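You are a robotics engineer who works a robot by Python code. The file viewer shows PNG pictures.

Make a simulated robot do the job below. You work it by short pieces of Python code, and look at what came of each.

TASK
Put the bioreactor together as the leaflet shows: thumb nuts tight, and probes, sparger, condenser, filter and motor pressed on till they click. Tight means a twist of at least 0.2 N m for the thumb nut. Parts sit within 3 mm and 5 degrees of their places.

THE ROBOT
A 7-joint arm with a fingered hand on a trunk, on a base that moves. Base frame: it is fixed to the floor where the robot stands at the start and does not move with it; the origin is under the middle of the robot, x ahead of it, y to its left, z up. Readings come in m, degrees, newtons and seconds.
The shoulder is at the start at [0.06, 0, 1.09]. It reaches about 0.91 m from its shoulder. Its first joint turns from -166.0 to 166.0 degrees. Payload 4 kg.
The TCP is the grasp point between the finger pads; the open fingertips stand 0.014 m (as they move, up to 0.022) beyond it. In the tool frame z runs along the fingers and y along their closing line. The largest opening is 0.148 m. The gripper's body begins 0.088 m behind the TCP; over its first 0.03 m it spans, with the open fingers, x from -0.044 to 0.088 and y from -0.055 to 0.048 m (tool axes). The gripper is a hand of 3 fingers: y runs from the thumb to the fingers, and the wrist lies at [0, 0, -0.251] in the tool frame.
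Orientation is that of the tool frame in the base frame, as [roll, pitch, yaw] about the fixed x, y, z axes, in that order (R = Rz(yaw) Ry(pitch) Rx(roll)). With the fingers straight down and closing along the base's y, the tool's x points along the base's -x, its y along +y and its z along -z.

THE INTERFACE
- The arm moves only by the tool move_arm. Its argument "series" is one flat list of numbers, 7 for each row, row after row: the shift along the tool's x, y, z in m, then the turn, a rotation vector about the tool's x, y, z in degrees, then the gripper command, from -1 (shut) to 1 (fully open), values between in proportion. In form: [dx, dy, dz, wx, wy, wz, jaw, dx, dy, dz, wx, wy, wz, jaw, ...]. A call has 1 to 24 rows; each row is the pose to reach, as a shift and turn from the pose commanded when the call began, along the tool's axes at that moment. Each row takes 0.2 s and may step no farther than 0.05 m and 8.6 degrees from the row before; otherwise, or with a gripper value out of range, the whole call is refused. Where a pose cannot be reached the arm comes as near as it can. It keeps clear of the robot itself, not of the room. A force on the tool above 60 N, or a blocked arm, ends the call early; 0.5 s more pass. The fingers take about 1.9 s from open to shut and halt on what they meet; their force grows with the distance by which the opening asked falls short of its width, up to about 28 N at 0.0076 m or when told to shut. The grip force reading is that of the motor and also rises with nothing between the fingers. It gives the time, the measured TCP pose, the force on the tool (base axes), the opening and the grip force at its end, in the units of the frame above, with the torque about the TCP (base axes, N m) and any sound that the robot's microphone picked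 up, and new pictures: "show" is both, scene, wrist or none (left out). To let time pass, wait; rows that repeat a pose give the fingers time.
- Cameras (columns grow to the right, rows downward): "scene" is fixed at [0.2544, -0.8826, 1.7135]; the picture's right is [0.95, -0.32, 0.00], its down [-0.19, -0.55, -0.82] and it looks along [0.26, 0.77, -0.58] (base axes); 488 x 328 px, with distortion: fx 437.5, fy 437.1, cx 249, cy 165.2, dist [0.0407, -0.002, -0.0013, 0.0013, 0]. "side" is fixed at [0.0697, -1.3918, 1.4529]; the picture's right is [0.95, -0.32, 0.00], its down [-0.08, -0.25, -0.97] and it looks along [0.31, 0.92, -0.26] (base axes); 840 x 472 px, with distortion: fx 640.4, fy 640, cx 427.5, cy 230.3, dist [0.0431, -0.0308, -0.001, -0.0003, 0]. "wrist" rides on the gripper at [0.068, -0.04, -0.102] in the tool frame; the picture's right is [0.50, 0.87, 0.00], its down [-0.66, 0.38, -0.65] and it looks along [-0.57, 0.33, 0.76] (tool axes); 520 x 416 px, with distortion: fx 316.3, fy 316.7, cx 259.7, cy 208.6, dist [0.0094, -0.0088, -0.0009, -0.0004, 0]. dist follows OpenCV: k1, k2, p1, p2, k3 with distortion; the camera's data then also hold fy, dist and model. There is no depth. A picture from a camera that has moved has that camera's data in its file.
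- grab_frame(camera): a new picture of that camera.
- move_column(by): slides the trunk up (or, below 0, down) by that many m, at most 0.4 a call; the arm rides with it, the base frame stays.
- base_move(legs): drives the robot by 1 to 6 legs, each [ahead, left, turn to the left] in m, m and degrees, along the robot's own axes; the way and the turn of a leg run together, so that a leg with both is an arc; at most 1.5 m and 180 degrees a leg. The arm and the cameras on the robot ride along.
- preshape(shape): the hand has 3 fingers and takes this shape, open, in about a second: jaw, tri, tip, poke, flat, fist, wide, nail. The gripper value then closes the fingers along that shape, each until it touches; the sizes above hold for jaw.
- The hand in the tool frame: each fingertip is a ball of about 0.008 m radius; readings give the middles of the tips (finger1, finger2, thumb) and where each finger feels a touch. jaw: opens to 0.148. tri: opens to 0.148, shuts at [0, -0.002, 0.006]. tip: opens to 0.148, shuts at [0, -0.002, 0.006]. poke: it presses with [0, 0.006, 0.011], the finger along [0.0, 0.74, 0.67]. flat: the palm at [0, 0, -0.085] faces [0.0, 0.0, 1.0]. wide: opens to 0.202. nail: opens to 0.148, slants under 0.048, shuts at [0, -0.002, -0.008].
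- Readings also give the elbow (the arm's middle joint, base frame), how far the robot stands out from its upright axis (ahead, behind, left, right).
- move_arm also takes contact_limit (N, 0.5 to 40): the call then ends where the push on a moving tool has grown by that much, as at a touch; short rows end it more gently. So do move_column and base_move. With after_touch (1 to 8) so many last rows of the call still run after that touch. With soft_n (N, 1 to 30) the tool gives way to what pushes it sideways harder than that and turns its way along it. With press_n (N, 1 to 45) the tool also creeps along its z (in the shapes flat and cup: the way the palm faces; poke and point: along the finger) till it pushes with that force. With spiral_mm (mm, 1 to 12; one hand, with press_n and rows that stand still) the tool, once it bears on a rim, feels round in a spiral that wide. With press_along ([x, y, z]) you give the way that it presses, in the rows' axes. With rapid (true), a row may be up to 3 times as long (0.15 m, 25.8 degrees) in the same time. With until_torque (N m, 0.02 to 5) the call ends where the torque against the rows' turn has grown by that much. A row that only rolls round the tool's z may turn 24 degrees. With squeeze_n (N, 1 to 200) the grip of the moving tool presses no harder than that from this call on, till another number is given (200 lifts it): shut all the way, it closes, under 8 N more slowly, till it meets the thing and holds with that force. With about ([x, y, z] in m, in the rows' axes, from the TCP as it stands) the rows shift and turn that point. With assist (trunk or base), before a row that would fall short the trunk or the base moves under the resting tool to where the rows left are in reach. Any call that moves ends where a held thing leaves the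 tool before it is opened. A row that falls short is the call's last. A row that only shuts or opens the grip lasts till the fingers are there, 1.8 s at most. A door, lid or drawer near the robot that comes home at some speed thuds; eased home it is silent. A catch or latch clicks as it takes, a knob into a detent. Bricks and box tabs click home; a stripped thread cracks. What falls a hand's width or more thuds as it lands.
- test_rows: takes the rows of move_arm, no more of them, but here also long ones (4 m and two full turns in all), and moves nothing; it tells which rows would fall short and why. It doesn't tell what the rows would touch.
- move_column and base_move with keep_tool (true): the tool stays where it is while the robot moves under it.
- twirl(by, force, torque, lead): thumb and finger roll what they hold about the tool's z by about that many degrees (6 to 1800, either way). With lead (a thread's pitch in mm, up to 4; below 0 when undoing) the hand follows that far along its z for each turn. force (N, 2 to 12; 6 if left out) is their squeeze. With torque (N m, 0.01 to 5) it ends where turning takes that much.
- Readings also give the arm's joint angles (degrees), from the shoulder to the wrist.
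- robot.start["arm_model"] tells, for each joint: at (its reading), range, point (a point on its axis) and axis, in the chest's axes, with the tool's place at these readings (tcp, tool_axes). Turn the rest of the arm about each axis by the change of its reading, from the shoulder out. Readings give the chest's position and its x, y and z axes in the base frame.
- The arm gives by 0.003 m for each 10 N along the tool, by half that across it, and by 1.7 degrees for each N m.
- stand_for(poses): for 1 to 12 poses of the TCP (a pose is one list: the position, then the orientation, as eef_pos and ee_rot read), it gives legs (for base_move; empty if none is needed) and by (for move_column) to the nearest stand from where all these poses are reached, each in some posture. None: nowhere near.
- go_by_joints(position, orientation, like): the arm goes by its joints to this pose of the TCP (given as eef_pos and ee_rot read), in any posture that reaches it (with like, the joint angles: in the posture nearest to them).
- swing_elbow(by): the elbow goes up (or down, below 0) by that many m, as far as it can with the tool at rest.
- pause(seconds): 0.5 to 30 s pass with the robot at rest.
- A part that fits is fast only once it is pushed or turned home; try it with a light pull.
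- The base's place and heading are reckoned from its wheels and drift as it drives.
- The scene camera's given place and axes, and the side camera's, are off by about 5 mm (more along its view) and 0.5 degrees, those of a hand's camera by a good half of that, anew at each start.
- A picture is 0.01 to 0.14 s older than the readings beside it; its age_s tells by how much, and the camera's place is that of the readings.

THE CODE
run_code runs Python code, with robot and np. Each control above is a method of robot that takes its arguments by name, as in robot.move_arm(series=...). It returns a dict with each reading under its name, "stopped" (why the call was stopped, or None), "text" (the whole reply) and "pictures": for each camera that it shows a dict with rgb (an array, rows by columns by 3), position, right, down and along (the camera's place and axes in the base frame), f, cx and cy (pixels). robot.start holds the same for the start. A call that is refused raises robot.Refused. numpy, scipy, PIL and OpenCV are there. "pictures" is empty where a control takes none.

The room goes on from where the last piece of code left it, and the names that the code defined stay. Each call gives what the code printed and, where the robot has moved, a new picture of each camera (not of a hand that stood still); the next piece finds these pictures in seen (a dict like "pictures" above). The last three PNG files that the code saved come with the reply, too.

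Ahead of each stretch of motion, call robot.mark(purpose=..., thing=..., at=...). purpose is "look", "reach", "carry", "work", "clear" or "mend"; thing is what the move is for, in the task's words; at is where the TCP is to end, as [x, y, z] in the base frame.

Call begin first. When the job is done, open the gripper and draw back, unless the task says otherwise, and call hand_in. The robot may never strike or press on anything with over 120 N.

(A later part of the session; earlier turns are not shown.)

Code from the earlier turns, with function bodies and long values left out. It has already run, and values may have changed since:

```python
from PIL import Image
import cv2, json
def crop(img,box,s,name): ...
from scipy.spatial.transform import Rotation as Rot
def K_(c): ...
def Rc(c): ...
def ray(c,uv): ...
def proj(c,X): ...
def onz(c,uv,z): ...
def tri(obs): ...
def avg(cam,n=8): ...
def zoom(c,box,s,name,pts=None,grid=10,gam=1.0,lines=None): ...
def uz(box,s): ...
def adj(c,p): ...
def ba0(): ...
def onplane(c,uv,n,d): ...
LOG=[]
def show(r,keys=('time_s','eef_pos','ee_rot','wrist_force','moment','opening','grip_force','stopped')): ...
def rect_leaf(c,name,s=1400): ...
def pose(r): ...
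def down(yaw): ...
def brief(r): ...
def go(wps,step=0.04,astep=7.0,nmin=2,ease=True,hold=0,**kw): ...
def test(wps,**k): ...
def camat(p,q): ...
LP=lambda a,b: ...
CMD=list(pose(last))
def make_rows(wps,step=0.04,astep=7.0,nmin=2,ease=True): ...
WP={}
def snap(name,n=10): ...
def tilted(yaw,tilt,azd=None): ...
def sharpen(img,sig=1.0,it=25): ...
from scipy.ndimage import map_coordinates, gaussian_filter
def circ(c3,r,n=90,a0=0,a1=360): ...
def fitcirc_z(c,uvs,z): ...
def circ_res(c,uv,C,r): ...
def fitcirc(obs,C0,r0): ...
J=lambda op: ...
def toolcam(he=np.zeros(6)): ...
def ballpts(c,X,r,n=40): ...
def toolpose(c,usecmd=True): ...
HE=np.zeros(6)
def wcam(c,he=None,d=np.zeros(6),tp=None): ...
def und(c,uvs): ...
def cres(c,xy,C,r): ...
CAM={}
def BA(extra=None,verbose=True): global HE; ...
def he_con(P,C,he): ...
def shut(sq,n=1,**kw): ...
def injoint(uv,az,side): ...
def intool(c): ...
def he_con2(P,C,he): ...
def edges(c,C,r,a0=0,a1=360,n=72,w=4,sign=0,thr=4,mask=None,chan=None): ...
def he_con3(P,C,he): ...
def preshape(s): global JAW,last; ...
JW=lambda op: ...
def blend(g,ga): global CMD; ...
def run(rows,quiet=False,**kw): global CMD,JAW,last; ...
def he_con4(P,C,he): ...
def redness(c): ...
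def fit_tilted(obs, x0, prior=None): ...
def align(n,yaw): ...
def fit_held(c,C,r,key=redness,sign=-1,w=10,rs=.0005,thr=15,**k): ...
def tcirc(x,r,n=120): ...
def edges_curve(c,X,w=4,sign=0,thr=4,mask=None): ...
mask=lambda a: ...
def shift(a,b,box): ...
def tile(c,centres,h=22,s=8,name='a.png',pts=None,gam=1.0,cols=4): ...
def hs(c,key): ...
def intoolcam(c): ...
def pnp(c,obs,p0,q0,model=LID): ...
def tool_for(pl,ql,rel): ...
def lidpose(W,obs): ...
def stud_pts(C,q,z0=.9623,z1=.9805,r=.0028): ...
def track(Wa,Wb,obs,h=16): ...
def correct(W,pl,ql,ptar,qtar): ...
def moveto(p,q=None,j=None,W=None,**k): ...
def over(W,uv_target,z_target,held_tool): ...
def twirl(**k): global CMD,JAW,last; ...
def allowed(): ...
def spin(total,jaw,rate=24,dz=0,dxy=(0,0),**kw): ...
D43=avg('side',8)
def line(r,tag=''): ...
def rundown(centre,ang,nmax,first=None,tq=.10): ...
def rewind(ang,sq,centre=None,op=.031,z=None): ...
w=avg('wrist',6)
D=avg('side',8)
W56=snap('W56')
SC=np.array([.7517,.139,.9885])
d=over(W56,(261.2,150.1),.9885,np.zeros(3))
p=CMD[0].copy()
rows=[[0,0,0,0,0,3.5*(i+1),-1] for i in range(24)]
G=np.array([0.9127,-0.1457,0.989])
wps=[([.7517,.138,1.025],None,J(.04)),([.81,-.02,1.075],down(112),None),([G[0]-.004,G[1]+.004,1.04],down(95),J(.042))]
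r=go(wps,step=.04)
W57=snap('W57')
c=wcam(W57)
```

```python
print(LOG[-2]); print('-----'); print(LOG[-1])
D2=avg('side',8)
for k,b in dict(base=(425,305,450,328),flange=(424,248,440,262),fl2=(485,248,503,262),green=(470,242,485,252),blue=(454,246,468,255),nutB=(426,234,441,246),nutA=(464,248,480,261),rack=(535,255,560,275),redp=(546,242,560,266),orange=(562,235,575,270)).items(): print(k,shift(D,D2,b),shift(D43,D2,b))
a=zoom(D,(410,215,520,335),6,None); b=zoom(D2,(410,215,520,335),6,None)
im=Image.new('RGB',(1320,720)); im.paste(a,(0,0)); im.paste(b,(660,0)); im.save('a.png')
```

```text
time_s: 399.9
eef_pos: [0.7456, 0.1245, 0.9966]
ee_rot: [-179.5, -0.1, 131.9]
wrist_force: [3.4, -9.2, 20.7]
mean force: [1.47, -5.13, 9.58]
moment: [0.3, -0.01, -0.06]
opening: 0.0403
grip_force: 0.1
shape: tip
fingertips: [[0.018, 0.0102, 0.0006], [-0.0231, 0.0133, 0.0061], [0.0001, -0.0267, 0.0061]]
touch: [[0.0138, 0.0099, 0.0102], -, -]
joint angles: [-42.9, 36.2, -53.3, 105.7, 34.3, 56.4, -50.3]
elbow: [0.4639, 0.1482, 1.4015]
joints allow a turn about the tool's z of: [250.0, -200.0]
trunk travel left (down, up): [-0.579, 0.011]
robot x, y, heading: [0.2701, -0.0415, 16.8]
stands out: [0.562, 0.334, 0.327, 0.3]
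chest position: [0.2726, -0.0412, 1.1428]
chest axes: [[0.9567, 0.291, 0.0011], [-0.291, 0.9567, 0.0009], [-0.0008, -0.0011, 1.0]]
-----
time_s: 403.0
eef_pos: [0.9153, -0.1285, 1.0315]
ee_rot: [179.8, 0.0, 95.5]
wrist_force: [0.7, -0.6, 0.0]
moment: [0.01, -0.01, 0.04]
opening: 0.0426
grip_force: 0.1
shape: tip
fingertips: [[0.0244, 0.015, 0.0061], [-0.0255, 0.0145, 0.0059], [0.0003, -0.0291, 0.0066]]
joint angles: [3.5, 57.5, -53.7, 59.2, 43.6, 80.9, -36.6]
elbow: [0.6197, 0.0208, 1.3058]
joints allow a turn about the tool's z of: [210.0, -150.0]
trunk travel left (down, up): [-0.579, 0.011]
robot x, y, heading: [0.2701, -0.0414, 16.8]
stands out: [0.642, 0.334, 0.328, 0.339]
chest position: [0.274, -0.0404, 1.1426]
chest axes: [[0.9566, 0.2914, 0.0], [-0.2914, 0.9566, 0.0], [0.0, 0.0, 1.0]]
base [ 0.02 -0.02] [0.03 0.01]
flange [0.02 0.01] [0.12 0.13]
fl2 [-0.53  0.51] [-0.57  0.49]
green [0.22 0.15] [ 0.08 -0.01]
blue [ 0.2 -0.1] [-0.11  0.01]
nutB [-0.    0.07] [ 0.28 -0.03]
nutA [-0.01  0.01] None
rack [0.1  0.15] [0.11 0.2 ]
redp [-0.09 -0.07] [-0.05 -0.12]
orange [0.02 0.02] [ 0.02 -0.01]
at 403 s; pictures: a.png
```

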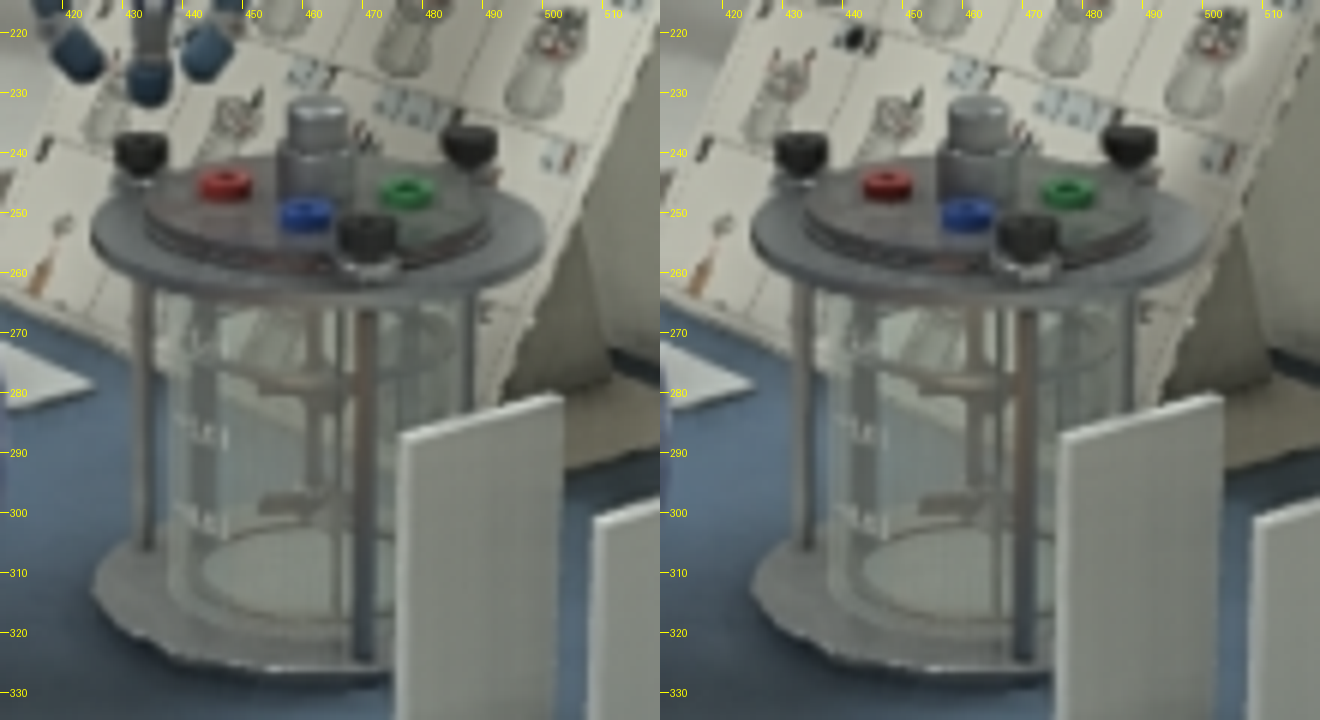

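```python
print(CAM.keys() if isinstance(CAM,dict) else CAM)
S=avg('side',16); SC_=avg('scene',16)
a=zoom(S,(530,228,630,352),8,'a.png')
b=zoom(SC_,(330,150,420,260),8,'b.png')
```

```text
dict_keys(['D', 'S', 'W0', 'W1', 'W3', 'W4', 'W5', 'W6', 'W9', 'W11', 'W12', 'W23', 'W24', 'W25', 'W26', 'W15', 'W17', 'W34', 'W35', 'W36'])
at 403 s; pictures: a.png, b.png
```

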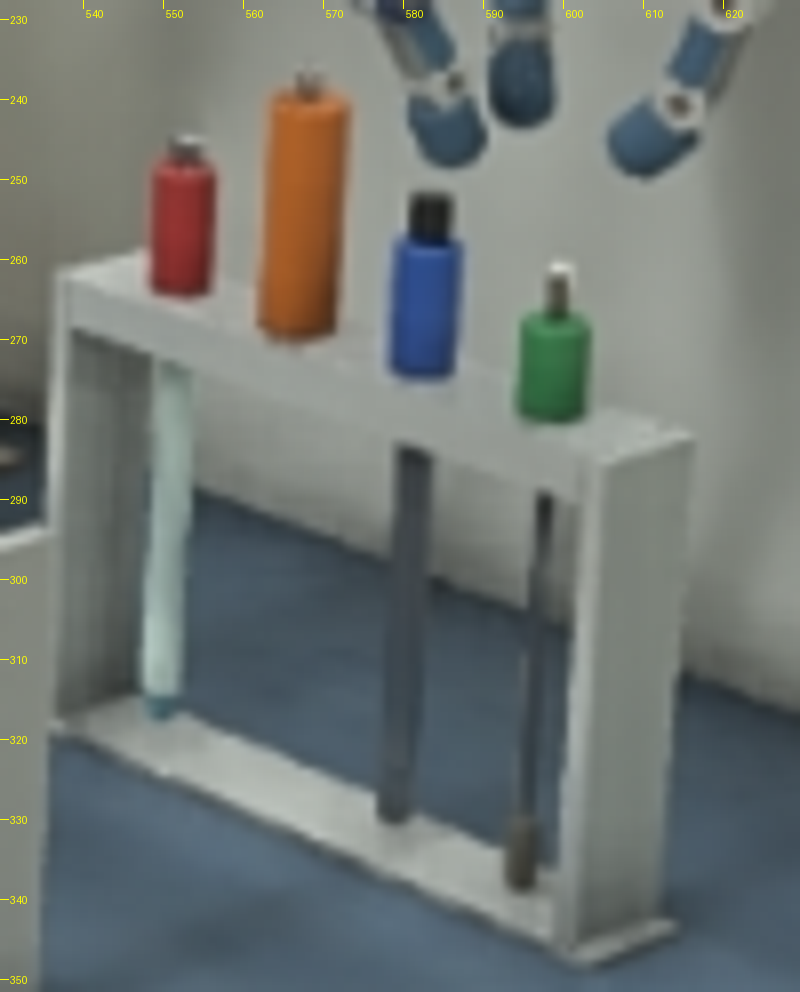

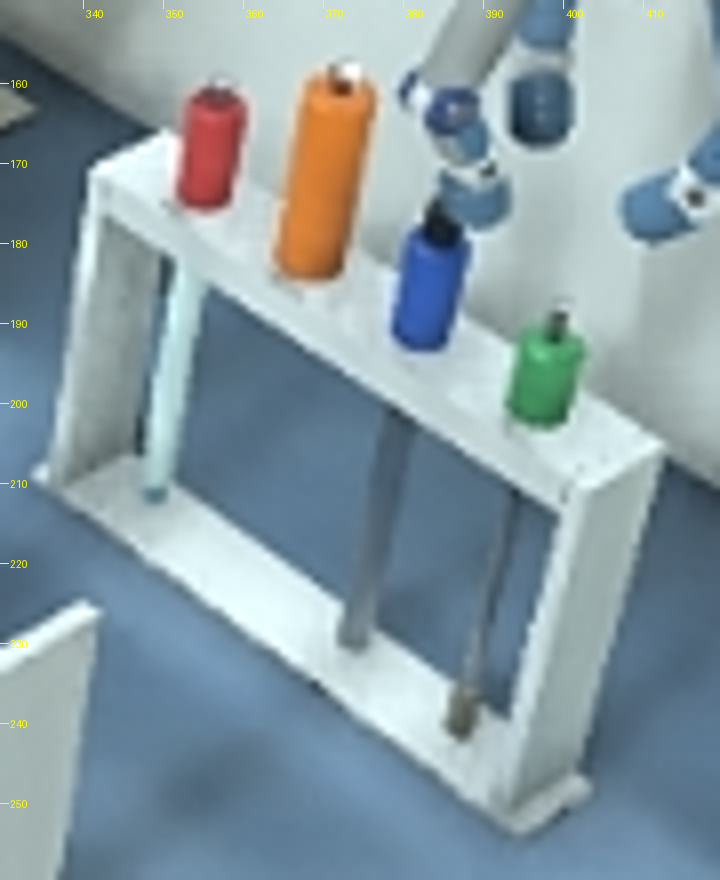

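```python
from scipy.optimize import brentq
cD=CAM['D']
def zat(xy,v,c=None):
    c=c or cD
    return brentq(lambda z:proj(c,[xy[0],xy[1],z])[0][1]-v,.6,1.3)
TOP=dict(red=(0.8694,-0.0025,0.994),orange=(0.8838,-0.0501,1.028),blue=(0.8979,-0.0977,0.999),green=(0.9127,-0.1457,0.989))
vs=dict(red=[245.2,248.3,263.5,316.5],orange=[237,239.8,268.7],blue=[252,257.8,273.8,329.8],green=[260.9,267.3,279.2,330,338.2])
for k in TOP:
    zs=[zat(TOP[k],v) for v in vs[k]]; print(k,np.round(zs,4),[proj(cD,[*TOP[k][:2],z])[0].round(1).tolist() for z in zs])
c=wcam(W57)
im=zoom(W57,(205,10,305,180),6,None,gam=.8)
print(onz(c,(237.4,162.6),.989),onz(c,(239,145),.9745),onz(c,(270.8,73),.999))
pts=np.vstack([proj(c,circ([*onz(c,(237.4,162.6),.989)[:2],z],rr,20)) for z,rr in ((.989,.0025),(.9745,.01),(.945,.01))]+[proj(c,circ([*onz(c,(270.8,73),.999)[:2],z],rr,20)) for z,rr in ((.999,.0065),(.985,.01))])
zoom(W57,(205,10,305,180),6,'a.png',gam=.8,pts=pts)
```

```text
red [0.9934 0.9851 0.9442 0.7971] [[552.9, 245.2], [552.8, 248.3], [552.0, 263.5], [549.6, 316.5]]
orange [1.0264 1.0192 0.9434] [[568.3, 237.0], [568.2, 239.8], [566.6, 268.7]]
blue [0.9997 0.9849 0.9437 0.795 ] [[583.1, 252.0], [582.8, 257.8], [581.8, 273.8], [578.5, 329.8]]
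green [0.9899 0.9739 0.9439 0.8124 0.7907] [[599.4, 260.9], [599.0, 267.3], [598.2, 279.2], [594.8, 330.0], [594.2, 338.2]]
[ 0.9143 -0.1464  0.989 ] [ 0.9132 -0.1446  0.9745] [ 0.8993 -0.0983  0.999 ]
at 403 s; pictures: a.png
```

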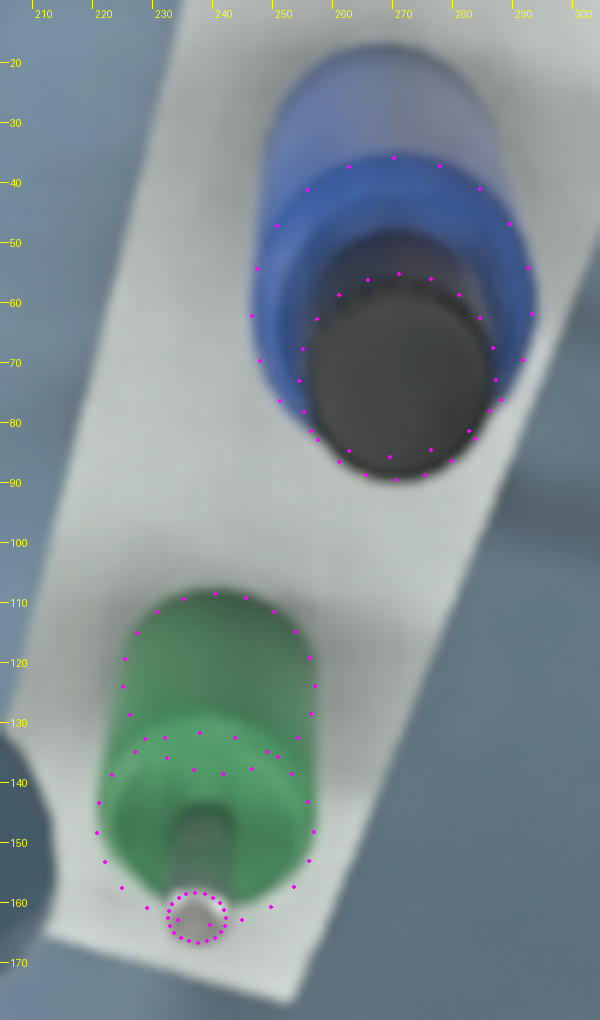

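```python
Gc=np.array([.9138,-.1459])
p=np.r_[Gc,.968]-(toolpose(W57)[0]-CMD[0])
print(toolpose(W57)[0]-CMD[0])
r=go([(p+[0,.002,.035],down(95),None),(p,down(95),J(.036))],step=.02)
W58=snap('W58'); c=wcam(W58)
pts=np.vstack([proj(c,circ([*Gc,z],rr,20)) for z,rr in ((.9895,.0025),(.972,.01),(.9437,.01))])
zoom(W58,(180,110,340,270),6,'a.png',gam=.8,pts=pts)
print(toolpose(W58)[0])
```

```text
[ 0.0009  0.0004 -0.0004]
time_s: 404.3 | eef_pos: [0.9147, -0.1458, 0.9674] | ee_rot: [179.9, -0.1, 95.1] | wrist_force: [1.0, 0.6, -1.2] | moment: [0.0, 0.01, 0.01] | opening: 0.0329 | grip_force: 0.2 | touch: [[0.0091, 0.005, 0.0022], [-0.0085, 0.0052, 0.0028], -] | joint angles: [4.7, 62.0, -52.4, 63.1, 46.7, 74.4, -40.0] | joints allow a turn about the tool's z of: [220.0, -170.0]
   meas-cmd mm [ 1.8  0.5 -1. ] deg [ 0.11 -0.09  0.1 ]
[ 0.9145 -0.1458  0.968 ]
at 404 s; pictures: scene, wrist, side, a.png
```

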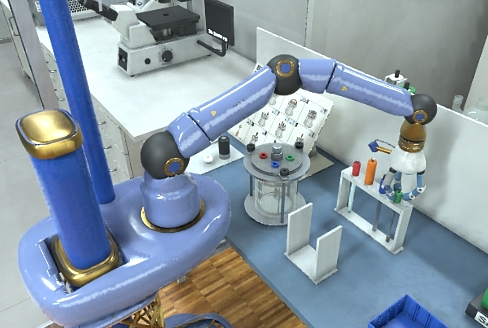

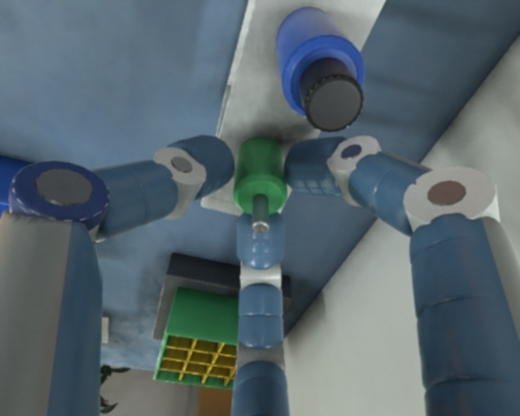

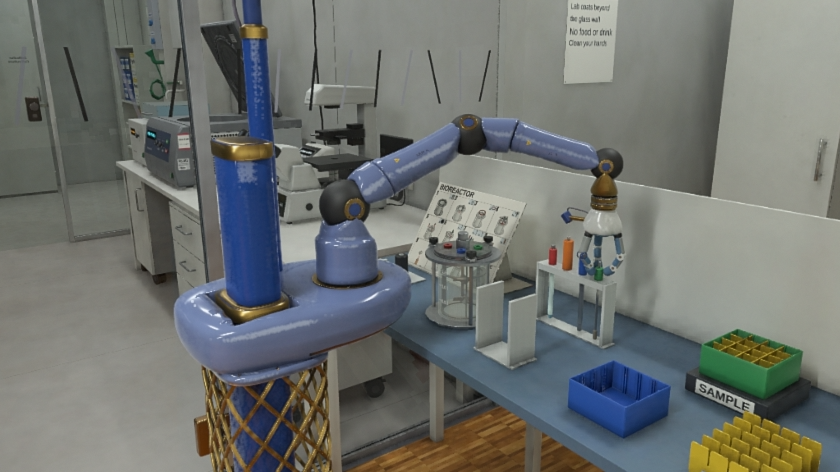

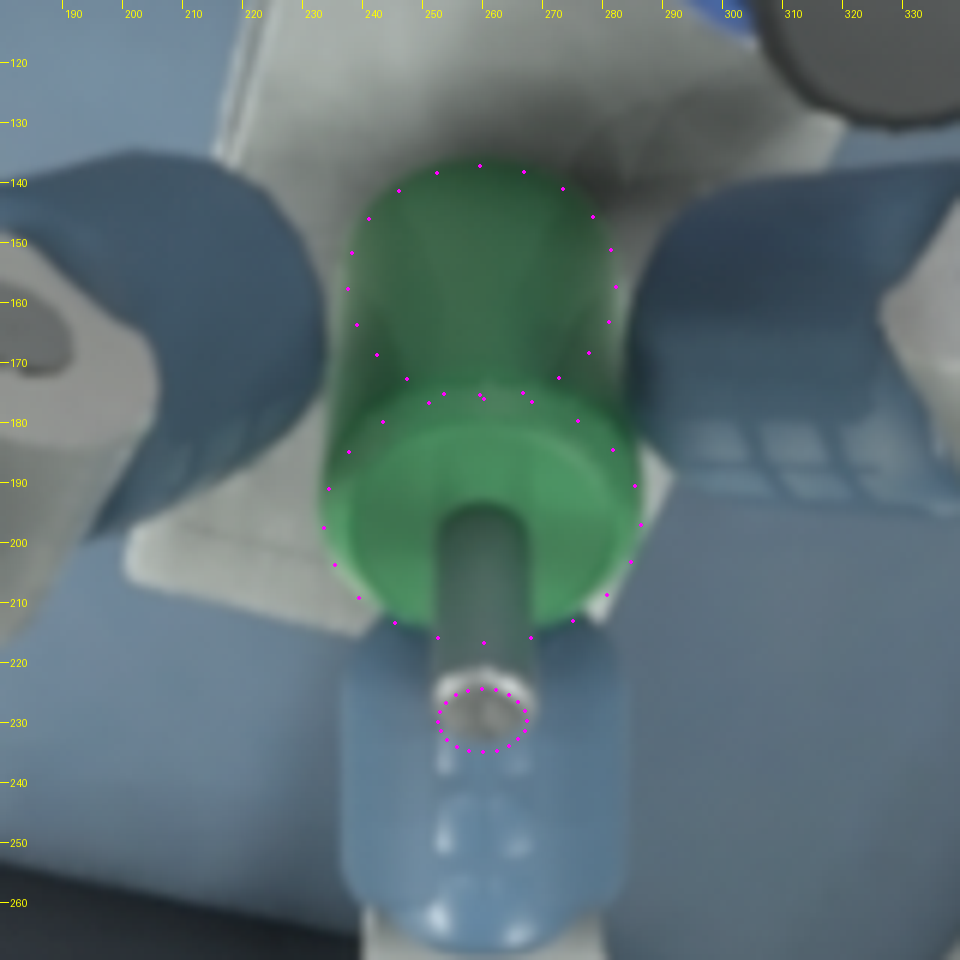

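```python
r=shut(18); print(r['fingertips'])
robot.mark(purpose='carry',thing='green sparger',at=[.7025,.0945,1.006])
p=CMD[0].copy()
r=go([(p+[0,0,.10],None,None)],step=.02)
W59=snap('W59'); S2=avg('side',12); C2=avg('scene',12)
col=np.array([[*Gc,z] for z in np.arange(.80,1.06,.02)])
zoom(S2,(575,200,625,350),7,'a.png',pts=proj(cD,col))
zoom(C2,(370,140,420,250),8,'b.png',pts=proj(CAM['S'],col))
zoom(W59,(200,40,320,240),5,'c.png',gam=.8)
```

```text
time_s: 405.8 | eef_pos: [0.9148, -0.1458, 0.9674] | ee_rot: [179.9, 0.0, 95.1] | wrist_force: [-1.2, -1.0, 0.2] | mean force: [-0.2, 0.05, 0.04] | moment: [0.01, 0.0, 0.0] | opening: 0.0159 | grip_force: 18.0 | touch: [[0.009, 0.0052, 0.0049], [-0.0092, 0.0059, 0.0042], [0.0, -0.0092, 0.0049]] | joint angles: [4.7, 61.9, -52.4, 63.1, 46.7, 74.3, -40.0] | joints allow a turn about the tool's z of: [220.0, -170.0]
   meas-cmd mm [ 1.4  0.3 -0.7] deg [-0.02 -0.07  0.07]
[[0.014, 0.0075, 0.0052], [-0.0126, 0.0075, 0.0049], [0.0002, -0.0147, 0.0044]]
time_s: 407.4 | eef_pos: [0.9155, -0.1444, 1.0689] | ee_rot: [179.8, 0.0, 95.1] | wrist_force: [-0.1, 0.0, -1.4] | moment: [0.01, -0.01, -0.01] | opening: 0.0159 | grip_force: 18.0 | touch: [[0.0095, 0.0053, 0.0047], [-0.0086, 0.006, 0.0053], [0.0004, -0.009, 0.0046]] | joint angles: [6.9, 55.8, -53.5, 53.9, 41.9, 86.0, -35.5] | joints allow a turn about the tool's z of: [210.0, -150.0]
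   meas-cmd mm [1.9 1.7 0.9] deg [-0.01 -0.15  0.05]
at 407 s; pictures: scene, wrist, side, a.png, b.png, c.png
```

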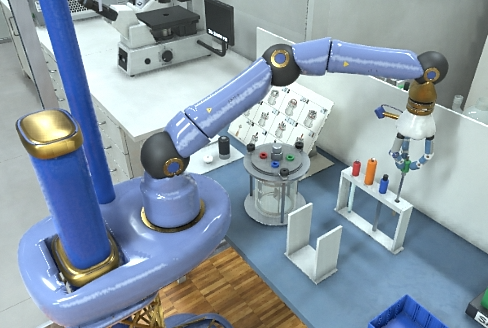

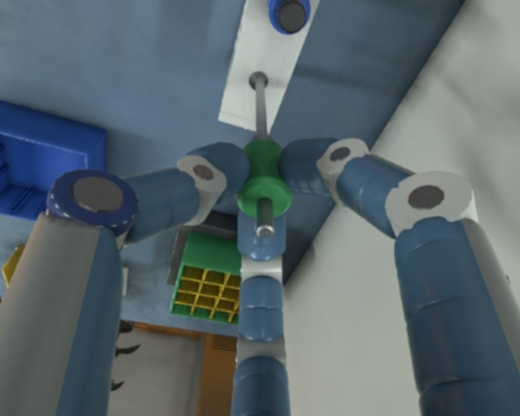

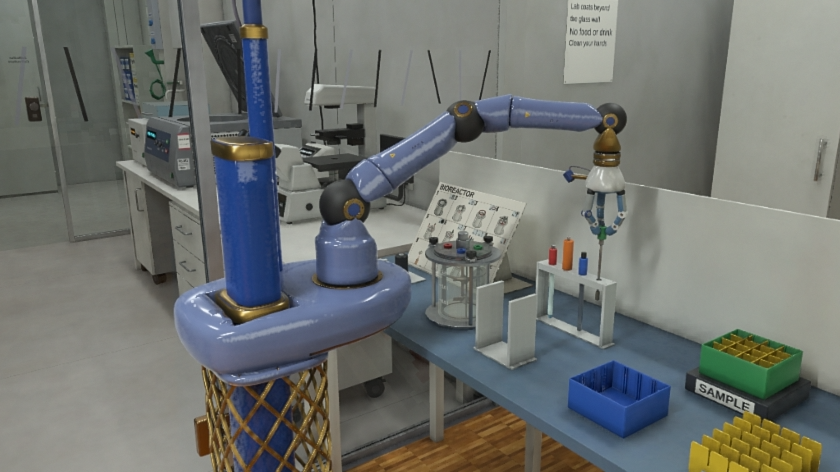

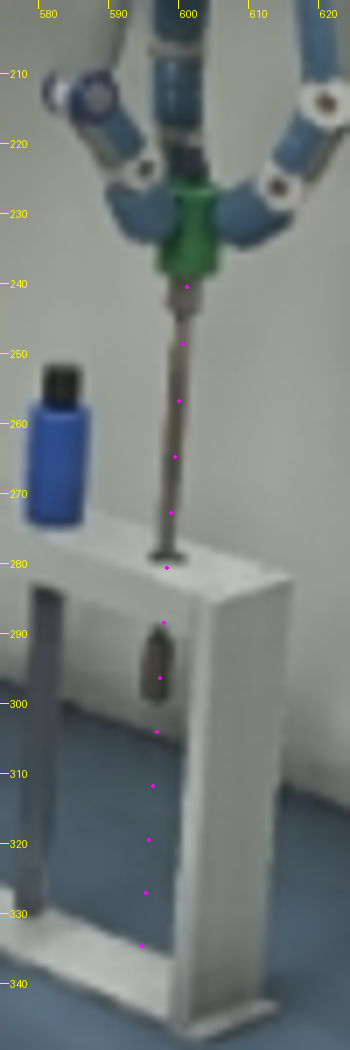

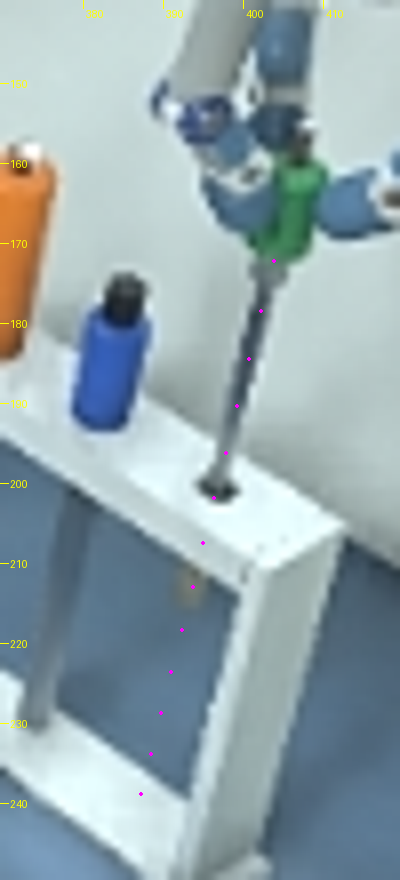

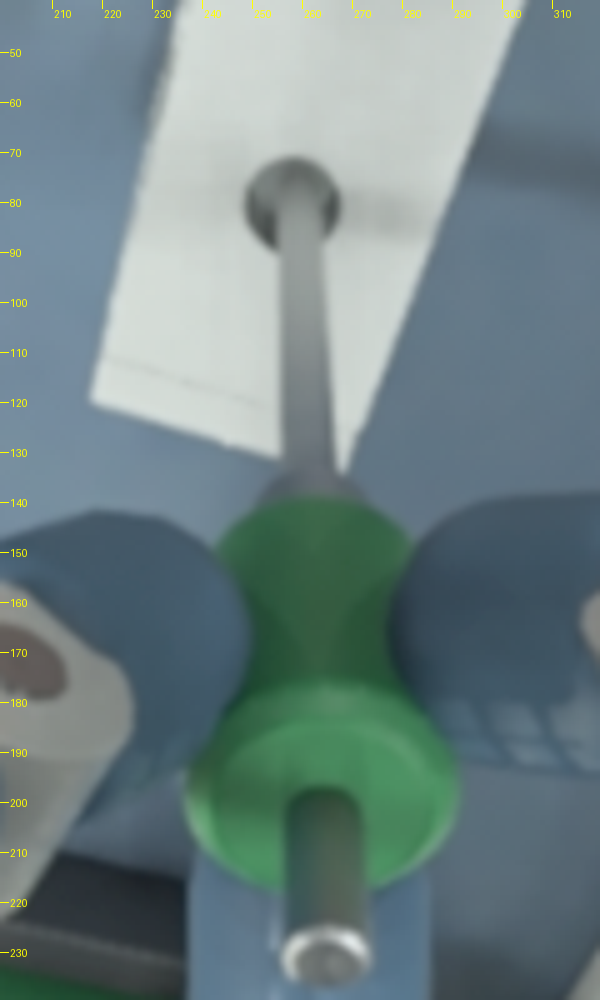

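```python
c=wcam(W59); rt=np.array(c['right']); print(rt)
p=CMD[0].copy()-rt*.001; p[2]=1.13
r=go([(np.r_[p[:2],1.078],None,None),(p,None,None)],step=.008,contact_limit=5)
```

```text
[ 0.8164  0.5775 -0.0001]
time_s: 410.2 | eef_pos: [0.9119, -0.145, 1.1303] | ee_rot: [179.8, 0.0, 95.1] | wrist_force: [-0.5, 0.0, 0.0] | moment: [-0.01, -0.01, 0.01] | opening: 0.0159 | grip_force: 18.1 | touch: [[0.0083, 0.0055, 0.0046], [-0.0086, 0.0048, 0.0044], [-0.0005, -0.0092, 0.0054]] | joint angles: [10.9, 53.9, -52.8, 43.0, 40.5, 95.4, -32.0] | joints allow a turn about the tool's z of: [210.0, -150.0]
   meas-cmd mm [-1.5  1.1  0.3] deg [-0.01 -0.11  0.03]
at 410 s; pictures: scene, wrist, side
```

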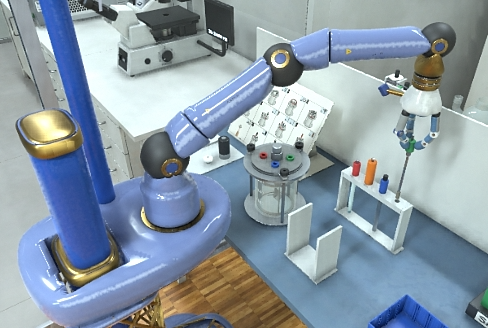

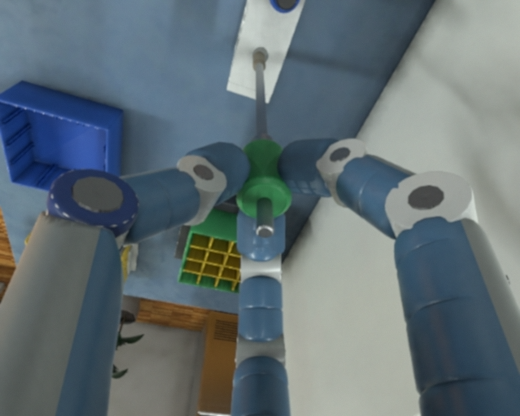

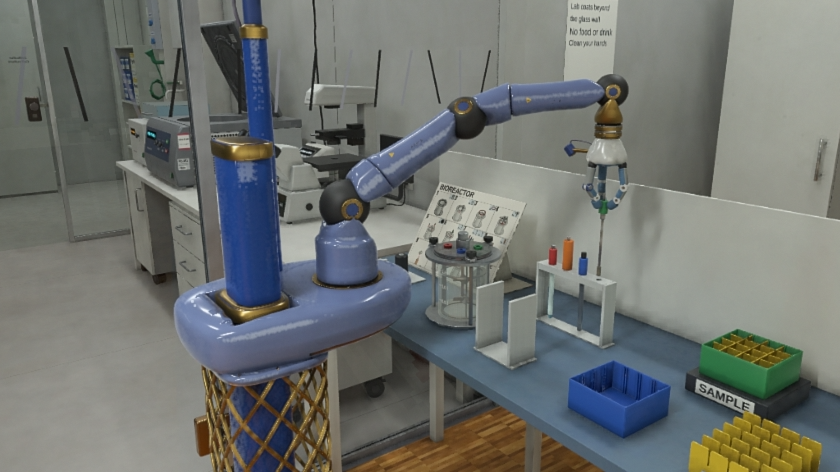

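```python
W60=snap('W60')
PORT={k:np.r_[np.array([.667,.113])+.04*np.array([np.cos(np.radians(a+17)),np.sin(np.radians(a+17))]),.9815] for k,a in dict(orange=45,red=135,blue=225,green=315).items()}
print(PORT)
wps=[([.89,-.148,1.148],None,None),([.78,-.05,1.195],down(108),None),([*PORT['green'][:2],1.178],down(122),None)]
r=go(wps,step=.03)
W61=snap('W61',16); c=wcam(W61)
zoom(W61,(215,15,305,135),8,'a.png',pts=np.vstack([proj(c,circ(PORT['green'],.0116,24))]),gam=.9)
S2=avg('side',12); C2=avg('scene',12)
col=np.array([[*PORT['green'][:2],z] for z in np.arange(.9815,1.2,.02)])
zoom(S2,(450,150,505,262),8,'b.png',pts=proj(cD,col))
```

```text
{'orange': array([0.6858, 0.1483, 0.9815]), 'red': array([0.6317, 0.1318, 0.9815]), 'blue': array([0.6482, 0.0777, 0.9815]), 'green': array([0.7023, 0.0942, 0.9815])}
time_s: 413.3 | eef_pos: [0.7041, 0.0965, 1.1803] | ee_rot: [-180.0, 0.1, 121.6] | wrist_force: [0.5, 0.1, -0.7] | moment: [0.01, 0.02, 0.0] | opening: 0.0159 | grip_force: 18.0 | touch: [[0.0088, 0.0058, 0.0047], [-0.0092, 0.005, 0.0047], [0.001, -0.0098, 0.0052]] | joint angles: [-59.8, 13.1, -68.6, 98.5, 12.3, 77.0, -25.8] | joints allow a turn about the tool's z of: [240.0, -150.0]
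   meas-cmd mm [1.8 2.3 2.3] deg [-0.08 -0.05 -0.4 ]
at 413 s; pictures: scene, wrist, side, a.png, b.png
```

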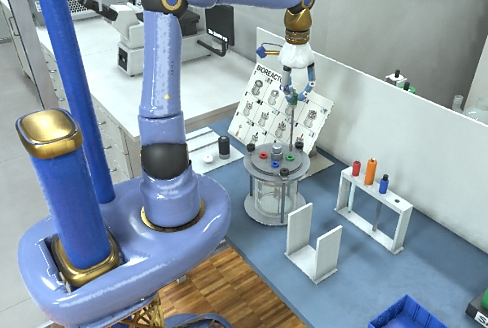

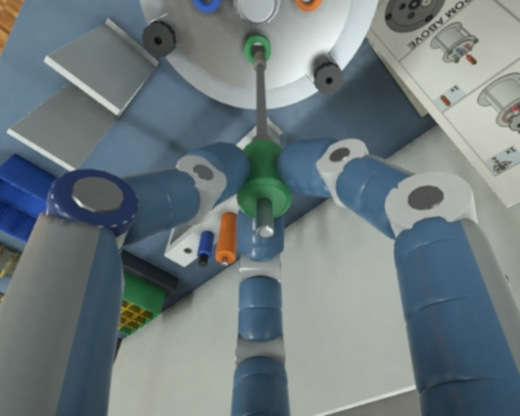

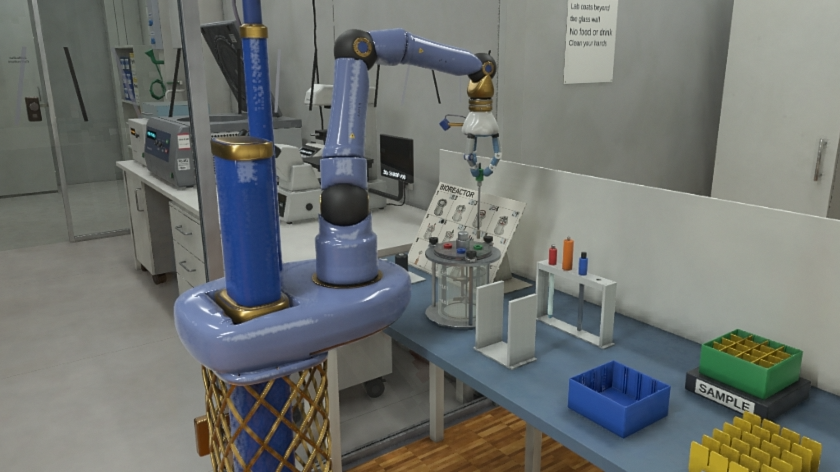

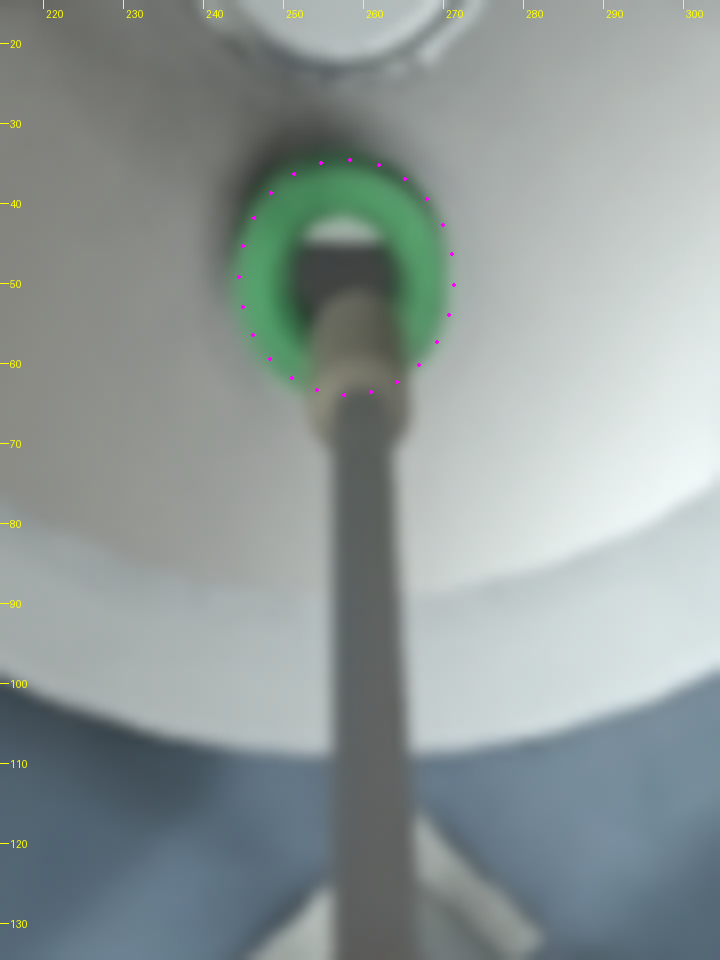

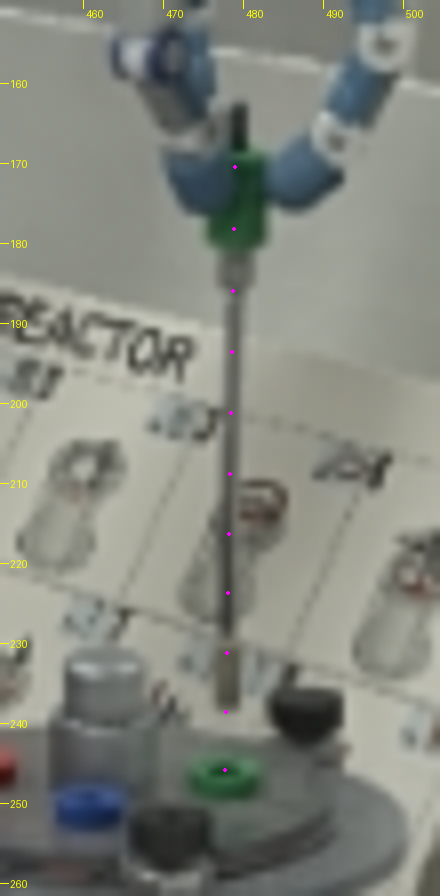

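```python
def rect(W,C,half=.02,n=400,gam=.7):
    c=wcam(W); xs=np.linspace(-half,half,n); X,Y=np.meshgrid(xs,-xs)
    P=np.c_[X.ravel()+C[0],Y.ravel()+C[1],np.full(n*n,C[2])]; uv=proj(c,P).astype(np.float32).reshape(n,n,2)
    im=cv2.remap(W['rgb'],uv[...,0],uv[...,1],cv2.INTER_CUBIC); return (255*(im/255.)**gam).astype(np.uint8)
def lobes(W,C,a0,a1):
    c=wcam(W); g=W['rgb'].astype(float).mean(2); A=np.arange(a0,a1,2.); rs=np.arange(.0105,.0155,.0001); out=[]
    for a in A:
        P=np.c_[C[0]+rs*np.cos(np.radians(a)),C[1]+rs*np.sin(np.radians(a)),np.full(len(rs),C[2])]; uv=proj(c,P)
        v=map_coordinates(g,uv[:,::-1].T,order=3); d=np.abs(np.gradient(v))**3; out.append((d*rs).sum()/d.sum())
    out=np.array(out); t=np.radians(A); res=[]
    for N in (8,9,10,12,14):
        M=np.c_[np.ones(len(t)),np.cos(t),np.sin(t),np.cos(N*t),np.sin(N*t)]; s=np.linalg.lstsq(M,out,rcond=None)[0]
        res.append((N,round(np.hypot(s[3],s[4])*1e3,2),round(np.degrees(np.arctan2(s[4],s[3]))/N%(360/N),1)))
    return res
c=wcam(W61)
CC61=onz(c,(328.6,79.3),.9885); CC56=onz(wcam(W56),(261.2,150.1),.9885); print(CC61,CC56)
ims=[rect(W56,CC56),rect(W61,CC61)]
k=[k for k in WP if k in('W47','W46')]; 
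ims.append(rect(w|{'meas':(np.array([0.7534,0.141,0.9878]),down(131.2)),'cmd':None},onz(wcam(w|{'meas':(np.array([0.7534,0.141,0.9878]),down(131.2)),'cmd':None}),(257.5,194.5),.9885)))
Image.fromarray(np.hstack(ims)).save('a.png')
print(lobes(W56,CC56,-90,100)); print(lobes(W61,CC61,-110,90))
```

```text
[0.7517 0.1392 0.9885] [0.7516 0.139  0.9885]
[(8, np.float64(0.09), np.float64(3.0)), (9, np.float64(0.11), np.float64(11.5)), (10, np.float64(0.08), np.float64(17.4)), (12, np.float64(0.3), np.float64(26.5)), (14, np.float64(0.1), np.float64(17.3))]
[(8, np.float64(0.09), np.float64(39.1)), (9, np.float64(0.2), np.float64(17.4)), (10, np.float64(0.14), np.float64(17.6)), (12, np.float64(0.26), np.float64(21.9)), (14, np.float64(0.17), np.float64(22.9))]
at 413 s; pictures: a.png
```

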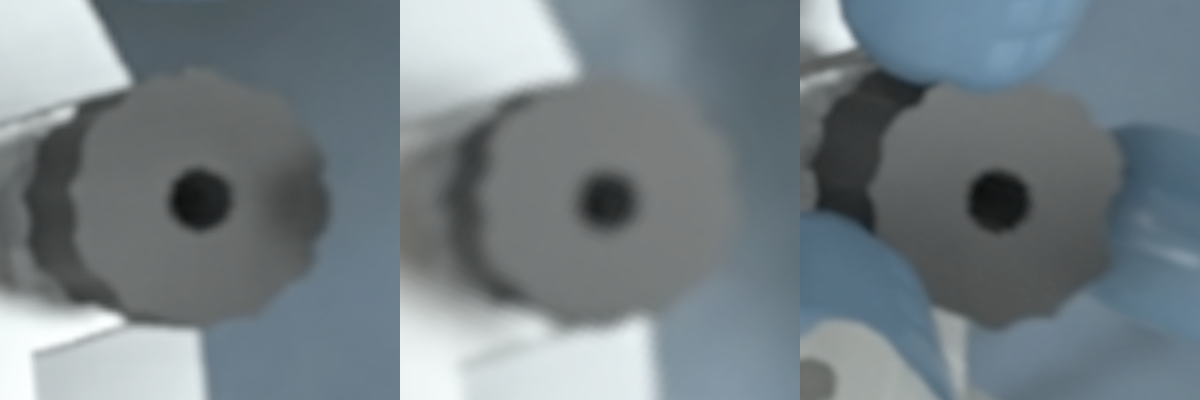

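```python
tc=toolcam(HE)
Ft=onz(tc,(259.2,57.3),.177); Nt=onz(tc,(264.7,231.3),-.0218); Ht=onz(tc,(264,198.3),-.0045); print(Ft,Nt,Ht)
pts=np.vstack([proj(tc,circ(Ft,.005,16)),proj(tc,circ(onz(tc,(259.5,65.5),.157),.005,16)),proj(tc,circ(Ht,.01,24)),proj(tc,circ(Nt,.003,12))])
print(onz(tc,(259.5,65.5),.157))
a=zoom(W61,(235,25,285,85),10,None,pts=pts,gam=.9); b=zoom(W61,(225,125,305,245),5,None,pts=pts,gam=.9)
c=wcam(W61); e=edges(hs(c,'green'),PORT['green'],.0116,a0=-10,a1=310,n=60,w=4,sign=-1,thr=5); print(len(e))
e=np.array([x for x in e if not(251<x[0]<268 and x[1]>52) and x[1]>42])
print(fitcirc_z(c,e,.9815))
cc=zoom(W61,(235,25,285,85),10,None,pts=e,gam=.9)
im=Image.new('RGB',(1400,600)); im.paste(a,(0,0)); im.paste(b,(500,0)); im.paste(cc,(900,0)); im.save('a.png')
print(onz(c,(257.2,49.6),.9815),toolpose(W61)[0],CMD[0])
```

```text
[-0.0005 -0.0015  0.177 ] [ 0.0005  0.0009 -0.0218] [ 0.0007  0.0007 -0.0045]
[-0.0006 -0.0011  0.157 ]
56
(array([0.7025, 0.0935, 0.9815]), np.float64(0.011457612465297886), np.float64(0.00015356834576099222))
[0.702  0.0937 0.9815] [0.7041 0.0965 1.18  ] [0.7036 0.0958 1.1796]
at 413 s; pictures: a.png
```

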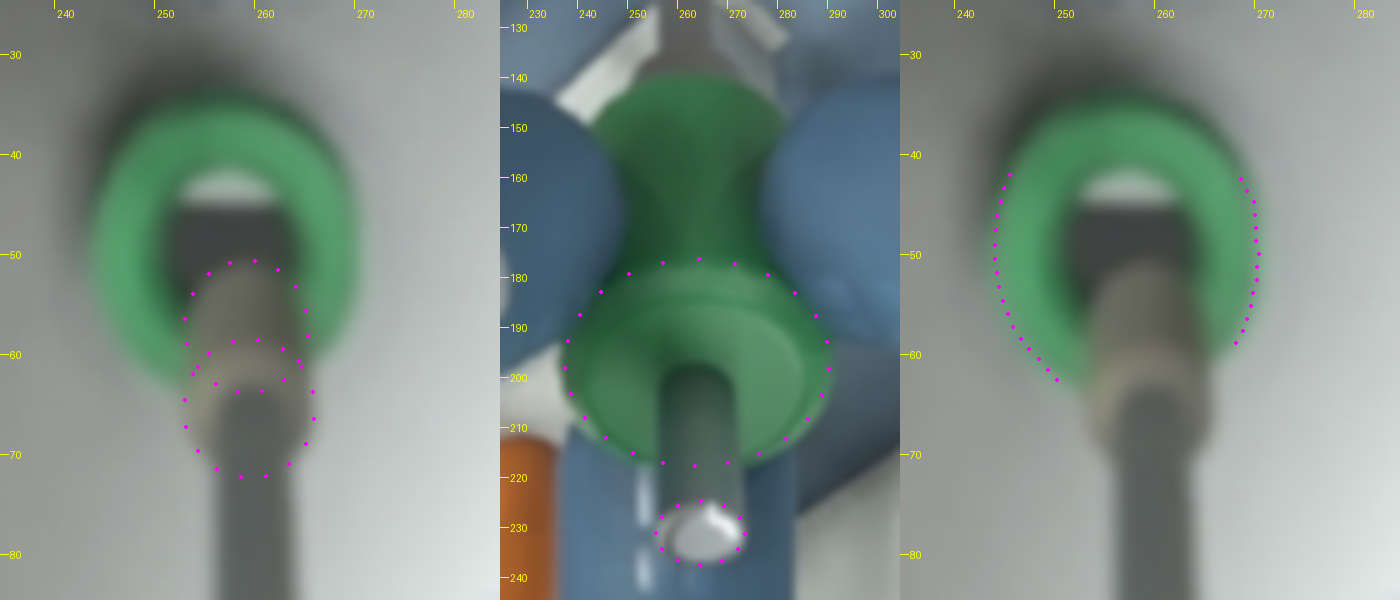

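```python
def upright(axis_tool,yaw):
    q=down(yaw); a=q.apply(axis_tool/np.linalg.norm(axis_tool)); v=np.cross(a,[0,0,-1.]); return Rot.from_rotvec(v)*q
def aim(W,pt_tool,target,qt):
    """commanded pose that brings tool point pt to target with true orientation qt (errors as in picture W)"""
    p,q=toolpose(W); pn=np.array(target)-qt.apply(pt_tool); p0,q0=W['cmd']
    return p0+(pn-p), (qt*q.inv())*q0
PG=np.array([.7022,.0936,.9815])
ax=Ft-np.array([.0006,.0008,-.01]); qt=upright(ax,122)
p1,q1=aim(W61,Ft,PG+[0,0,.008],qt); print(p1,q1.as_euler('xyz',degrees=True))
r=go([(p1,q1,None)],step=.006)
W62=snap('W62',12); c=wcam(W62); pp,qq=toolpose(W62); print('frit',pp+qq.apply(Ft))
zoom(W62,(235,25,285,85),10,'a.png',pts=np.vstack([proj(c,circ(PG,.0116,24)),proj(tc,circ(Ft,.005,16))]),gam=.9)
```

```text
[0.7013 0.0921 1.1662] [179.2652  -0.3409 122.1973]
time_s: 414.2 | eef_pos: [0.7017, 0.0926, 1.1665] | ee_rot: [179.4, -0.7, 122.1] | wrist_force: [0.3, 0.0, -0.1] | moment: [-0.03, -0.01, -0.01] | opening: 0.0159 | grip_force: 17.7 | touch: [[0.0099, 0.0055, 0.0054], [-0.0093, 0.0053, 0.0049], [0.0002, -0.009, 0.0055]] | joint angles: [-60.1, 11.6, -68.6, 101.8, 12.1, 73.8, -26.6] | joints allow a turn about the tool's z of: [240.0, -150.0]
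   meas-cmd mm [0.4 0.5 0.3] deg [ 0.23  0.31 -0.1 ]
frit [0.7009 0.094  0.9894]
at 414 s; pictures: scene, wrist, side, a.png
```

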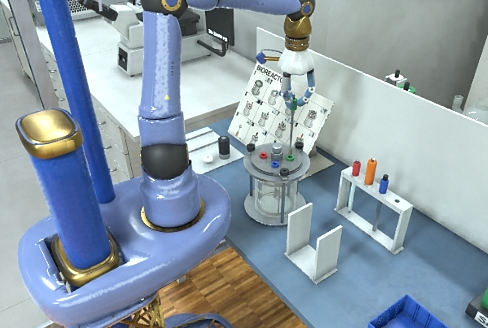

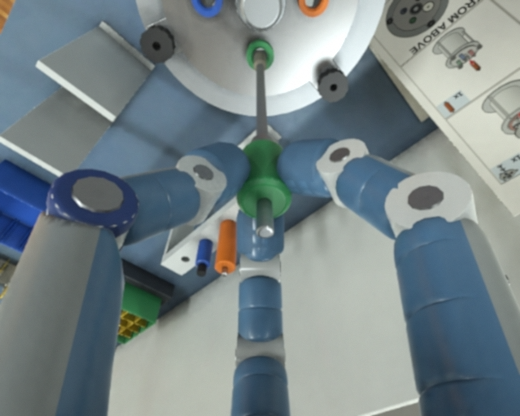

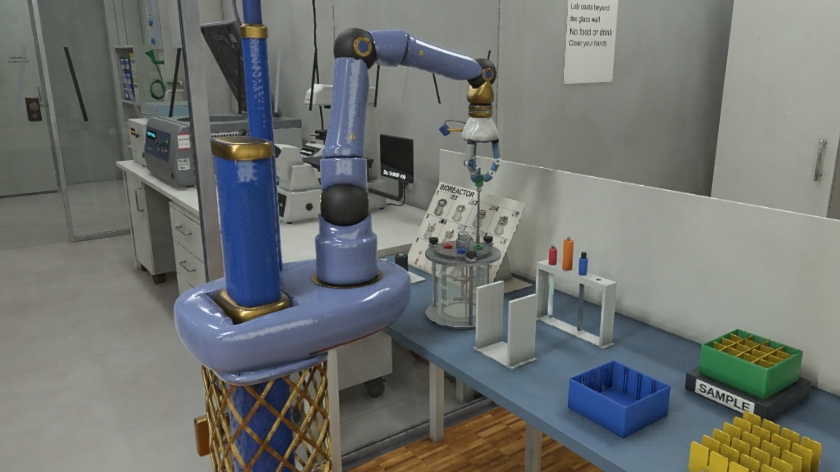

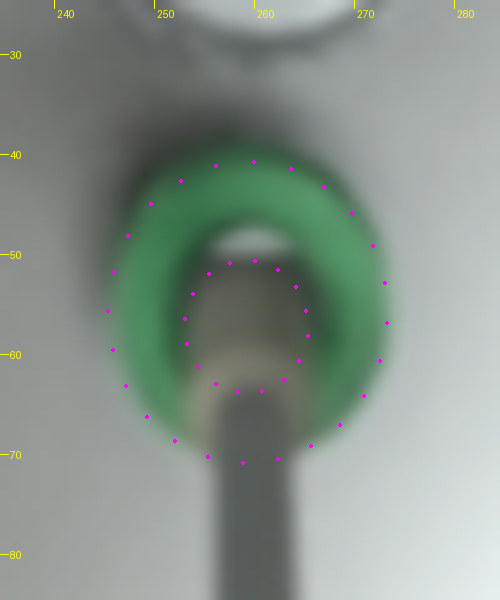

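```python
p=CMD[0].copy()+[.0007,0,0]
r=go([(np.r_[p[:2],1.155],None,None),(np.r_[p[:2],1.115],None,None)],step=.006,contact_limit=3)
if not r['stopped']:
    r=go([(np.r_[p[:2],1.03],None,None)],step=.015)
W63=snap('W63',16); c=wcam(W63); pp,qq=toolpose(W63); Sp=np.array([.0003,.0002,.039]); print('spigot',pp+qq.apply(Sp))
zoom(W63,(215,90,305,190),8,'a.png',pts=np.vstack([proj(c,circ(PG,.0116,24)),proj(tc,circ(Sp,.006,16))]),gam=.9)
```

```text
time_s: 416.8 | eef_pos: [0.7007, 0.091, 1.1142] | ee_rot: [179.5, -0.7, 122.1] | wrist_force: [0.8, -0.3, -1.0] | moment: [-0.02, -0.02, 0.02] | opening: 0.0159 | grip_force: 18.1 | touch: [[0.0085, 0.0048, 0.0055], [-0.0088, 0.0052, 0.0049], [-0.0001, -0.0093, 0.0054]] | joint angles: [-57.5, 15.8, -67.1, 108.4, 16.8, 65.9, -30.9] | joints allow a turn about the tool's z of: [250.0, -150.0]
   meas-cmd mm [-1.4 -1.2 -0.8] deg [ 0.11  0.3  -0.07]
time_s: 418.6 | eef_pos: [0.703, 0.0915, 1.03] | ee_rot: [179.5, -0.7, 122.1] | wrist_force: [-0.1, 0.7, -1.2] | moment: [0.04, 0.01, 0.03] | opening: 0.0159 | grip_force: 18.6 | touch: [[0.009, 0.0051, 0.0043], [-0.0091, 0.0055, 0.0056], [-0.0005, -0.0089, 0.0053]] | joint angles: [-49.6, 24.1, -59.9, 116.1, 26.8, 54.0, -39.6] | joints allow a turn about the tool's z of: [250.0, -150.0]
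   meas-cmd mm [ 0.9 -0.7  0. ] deg [ 0.08  0.21 -0.05]
spigot [0.7031 0.0929 0.9908]
at 419 s; pictures: scene, wrist, side, a.png
```

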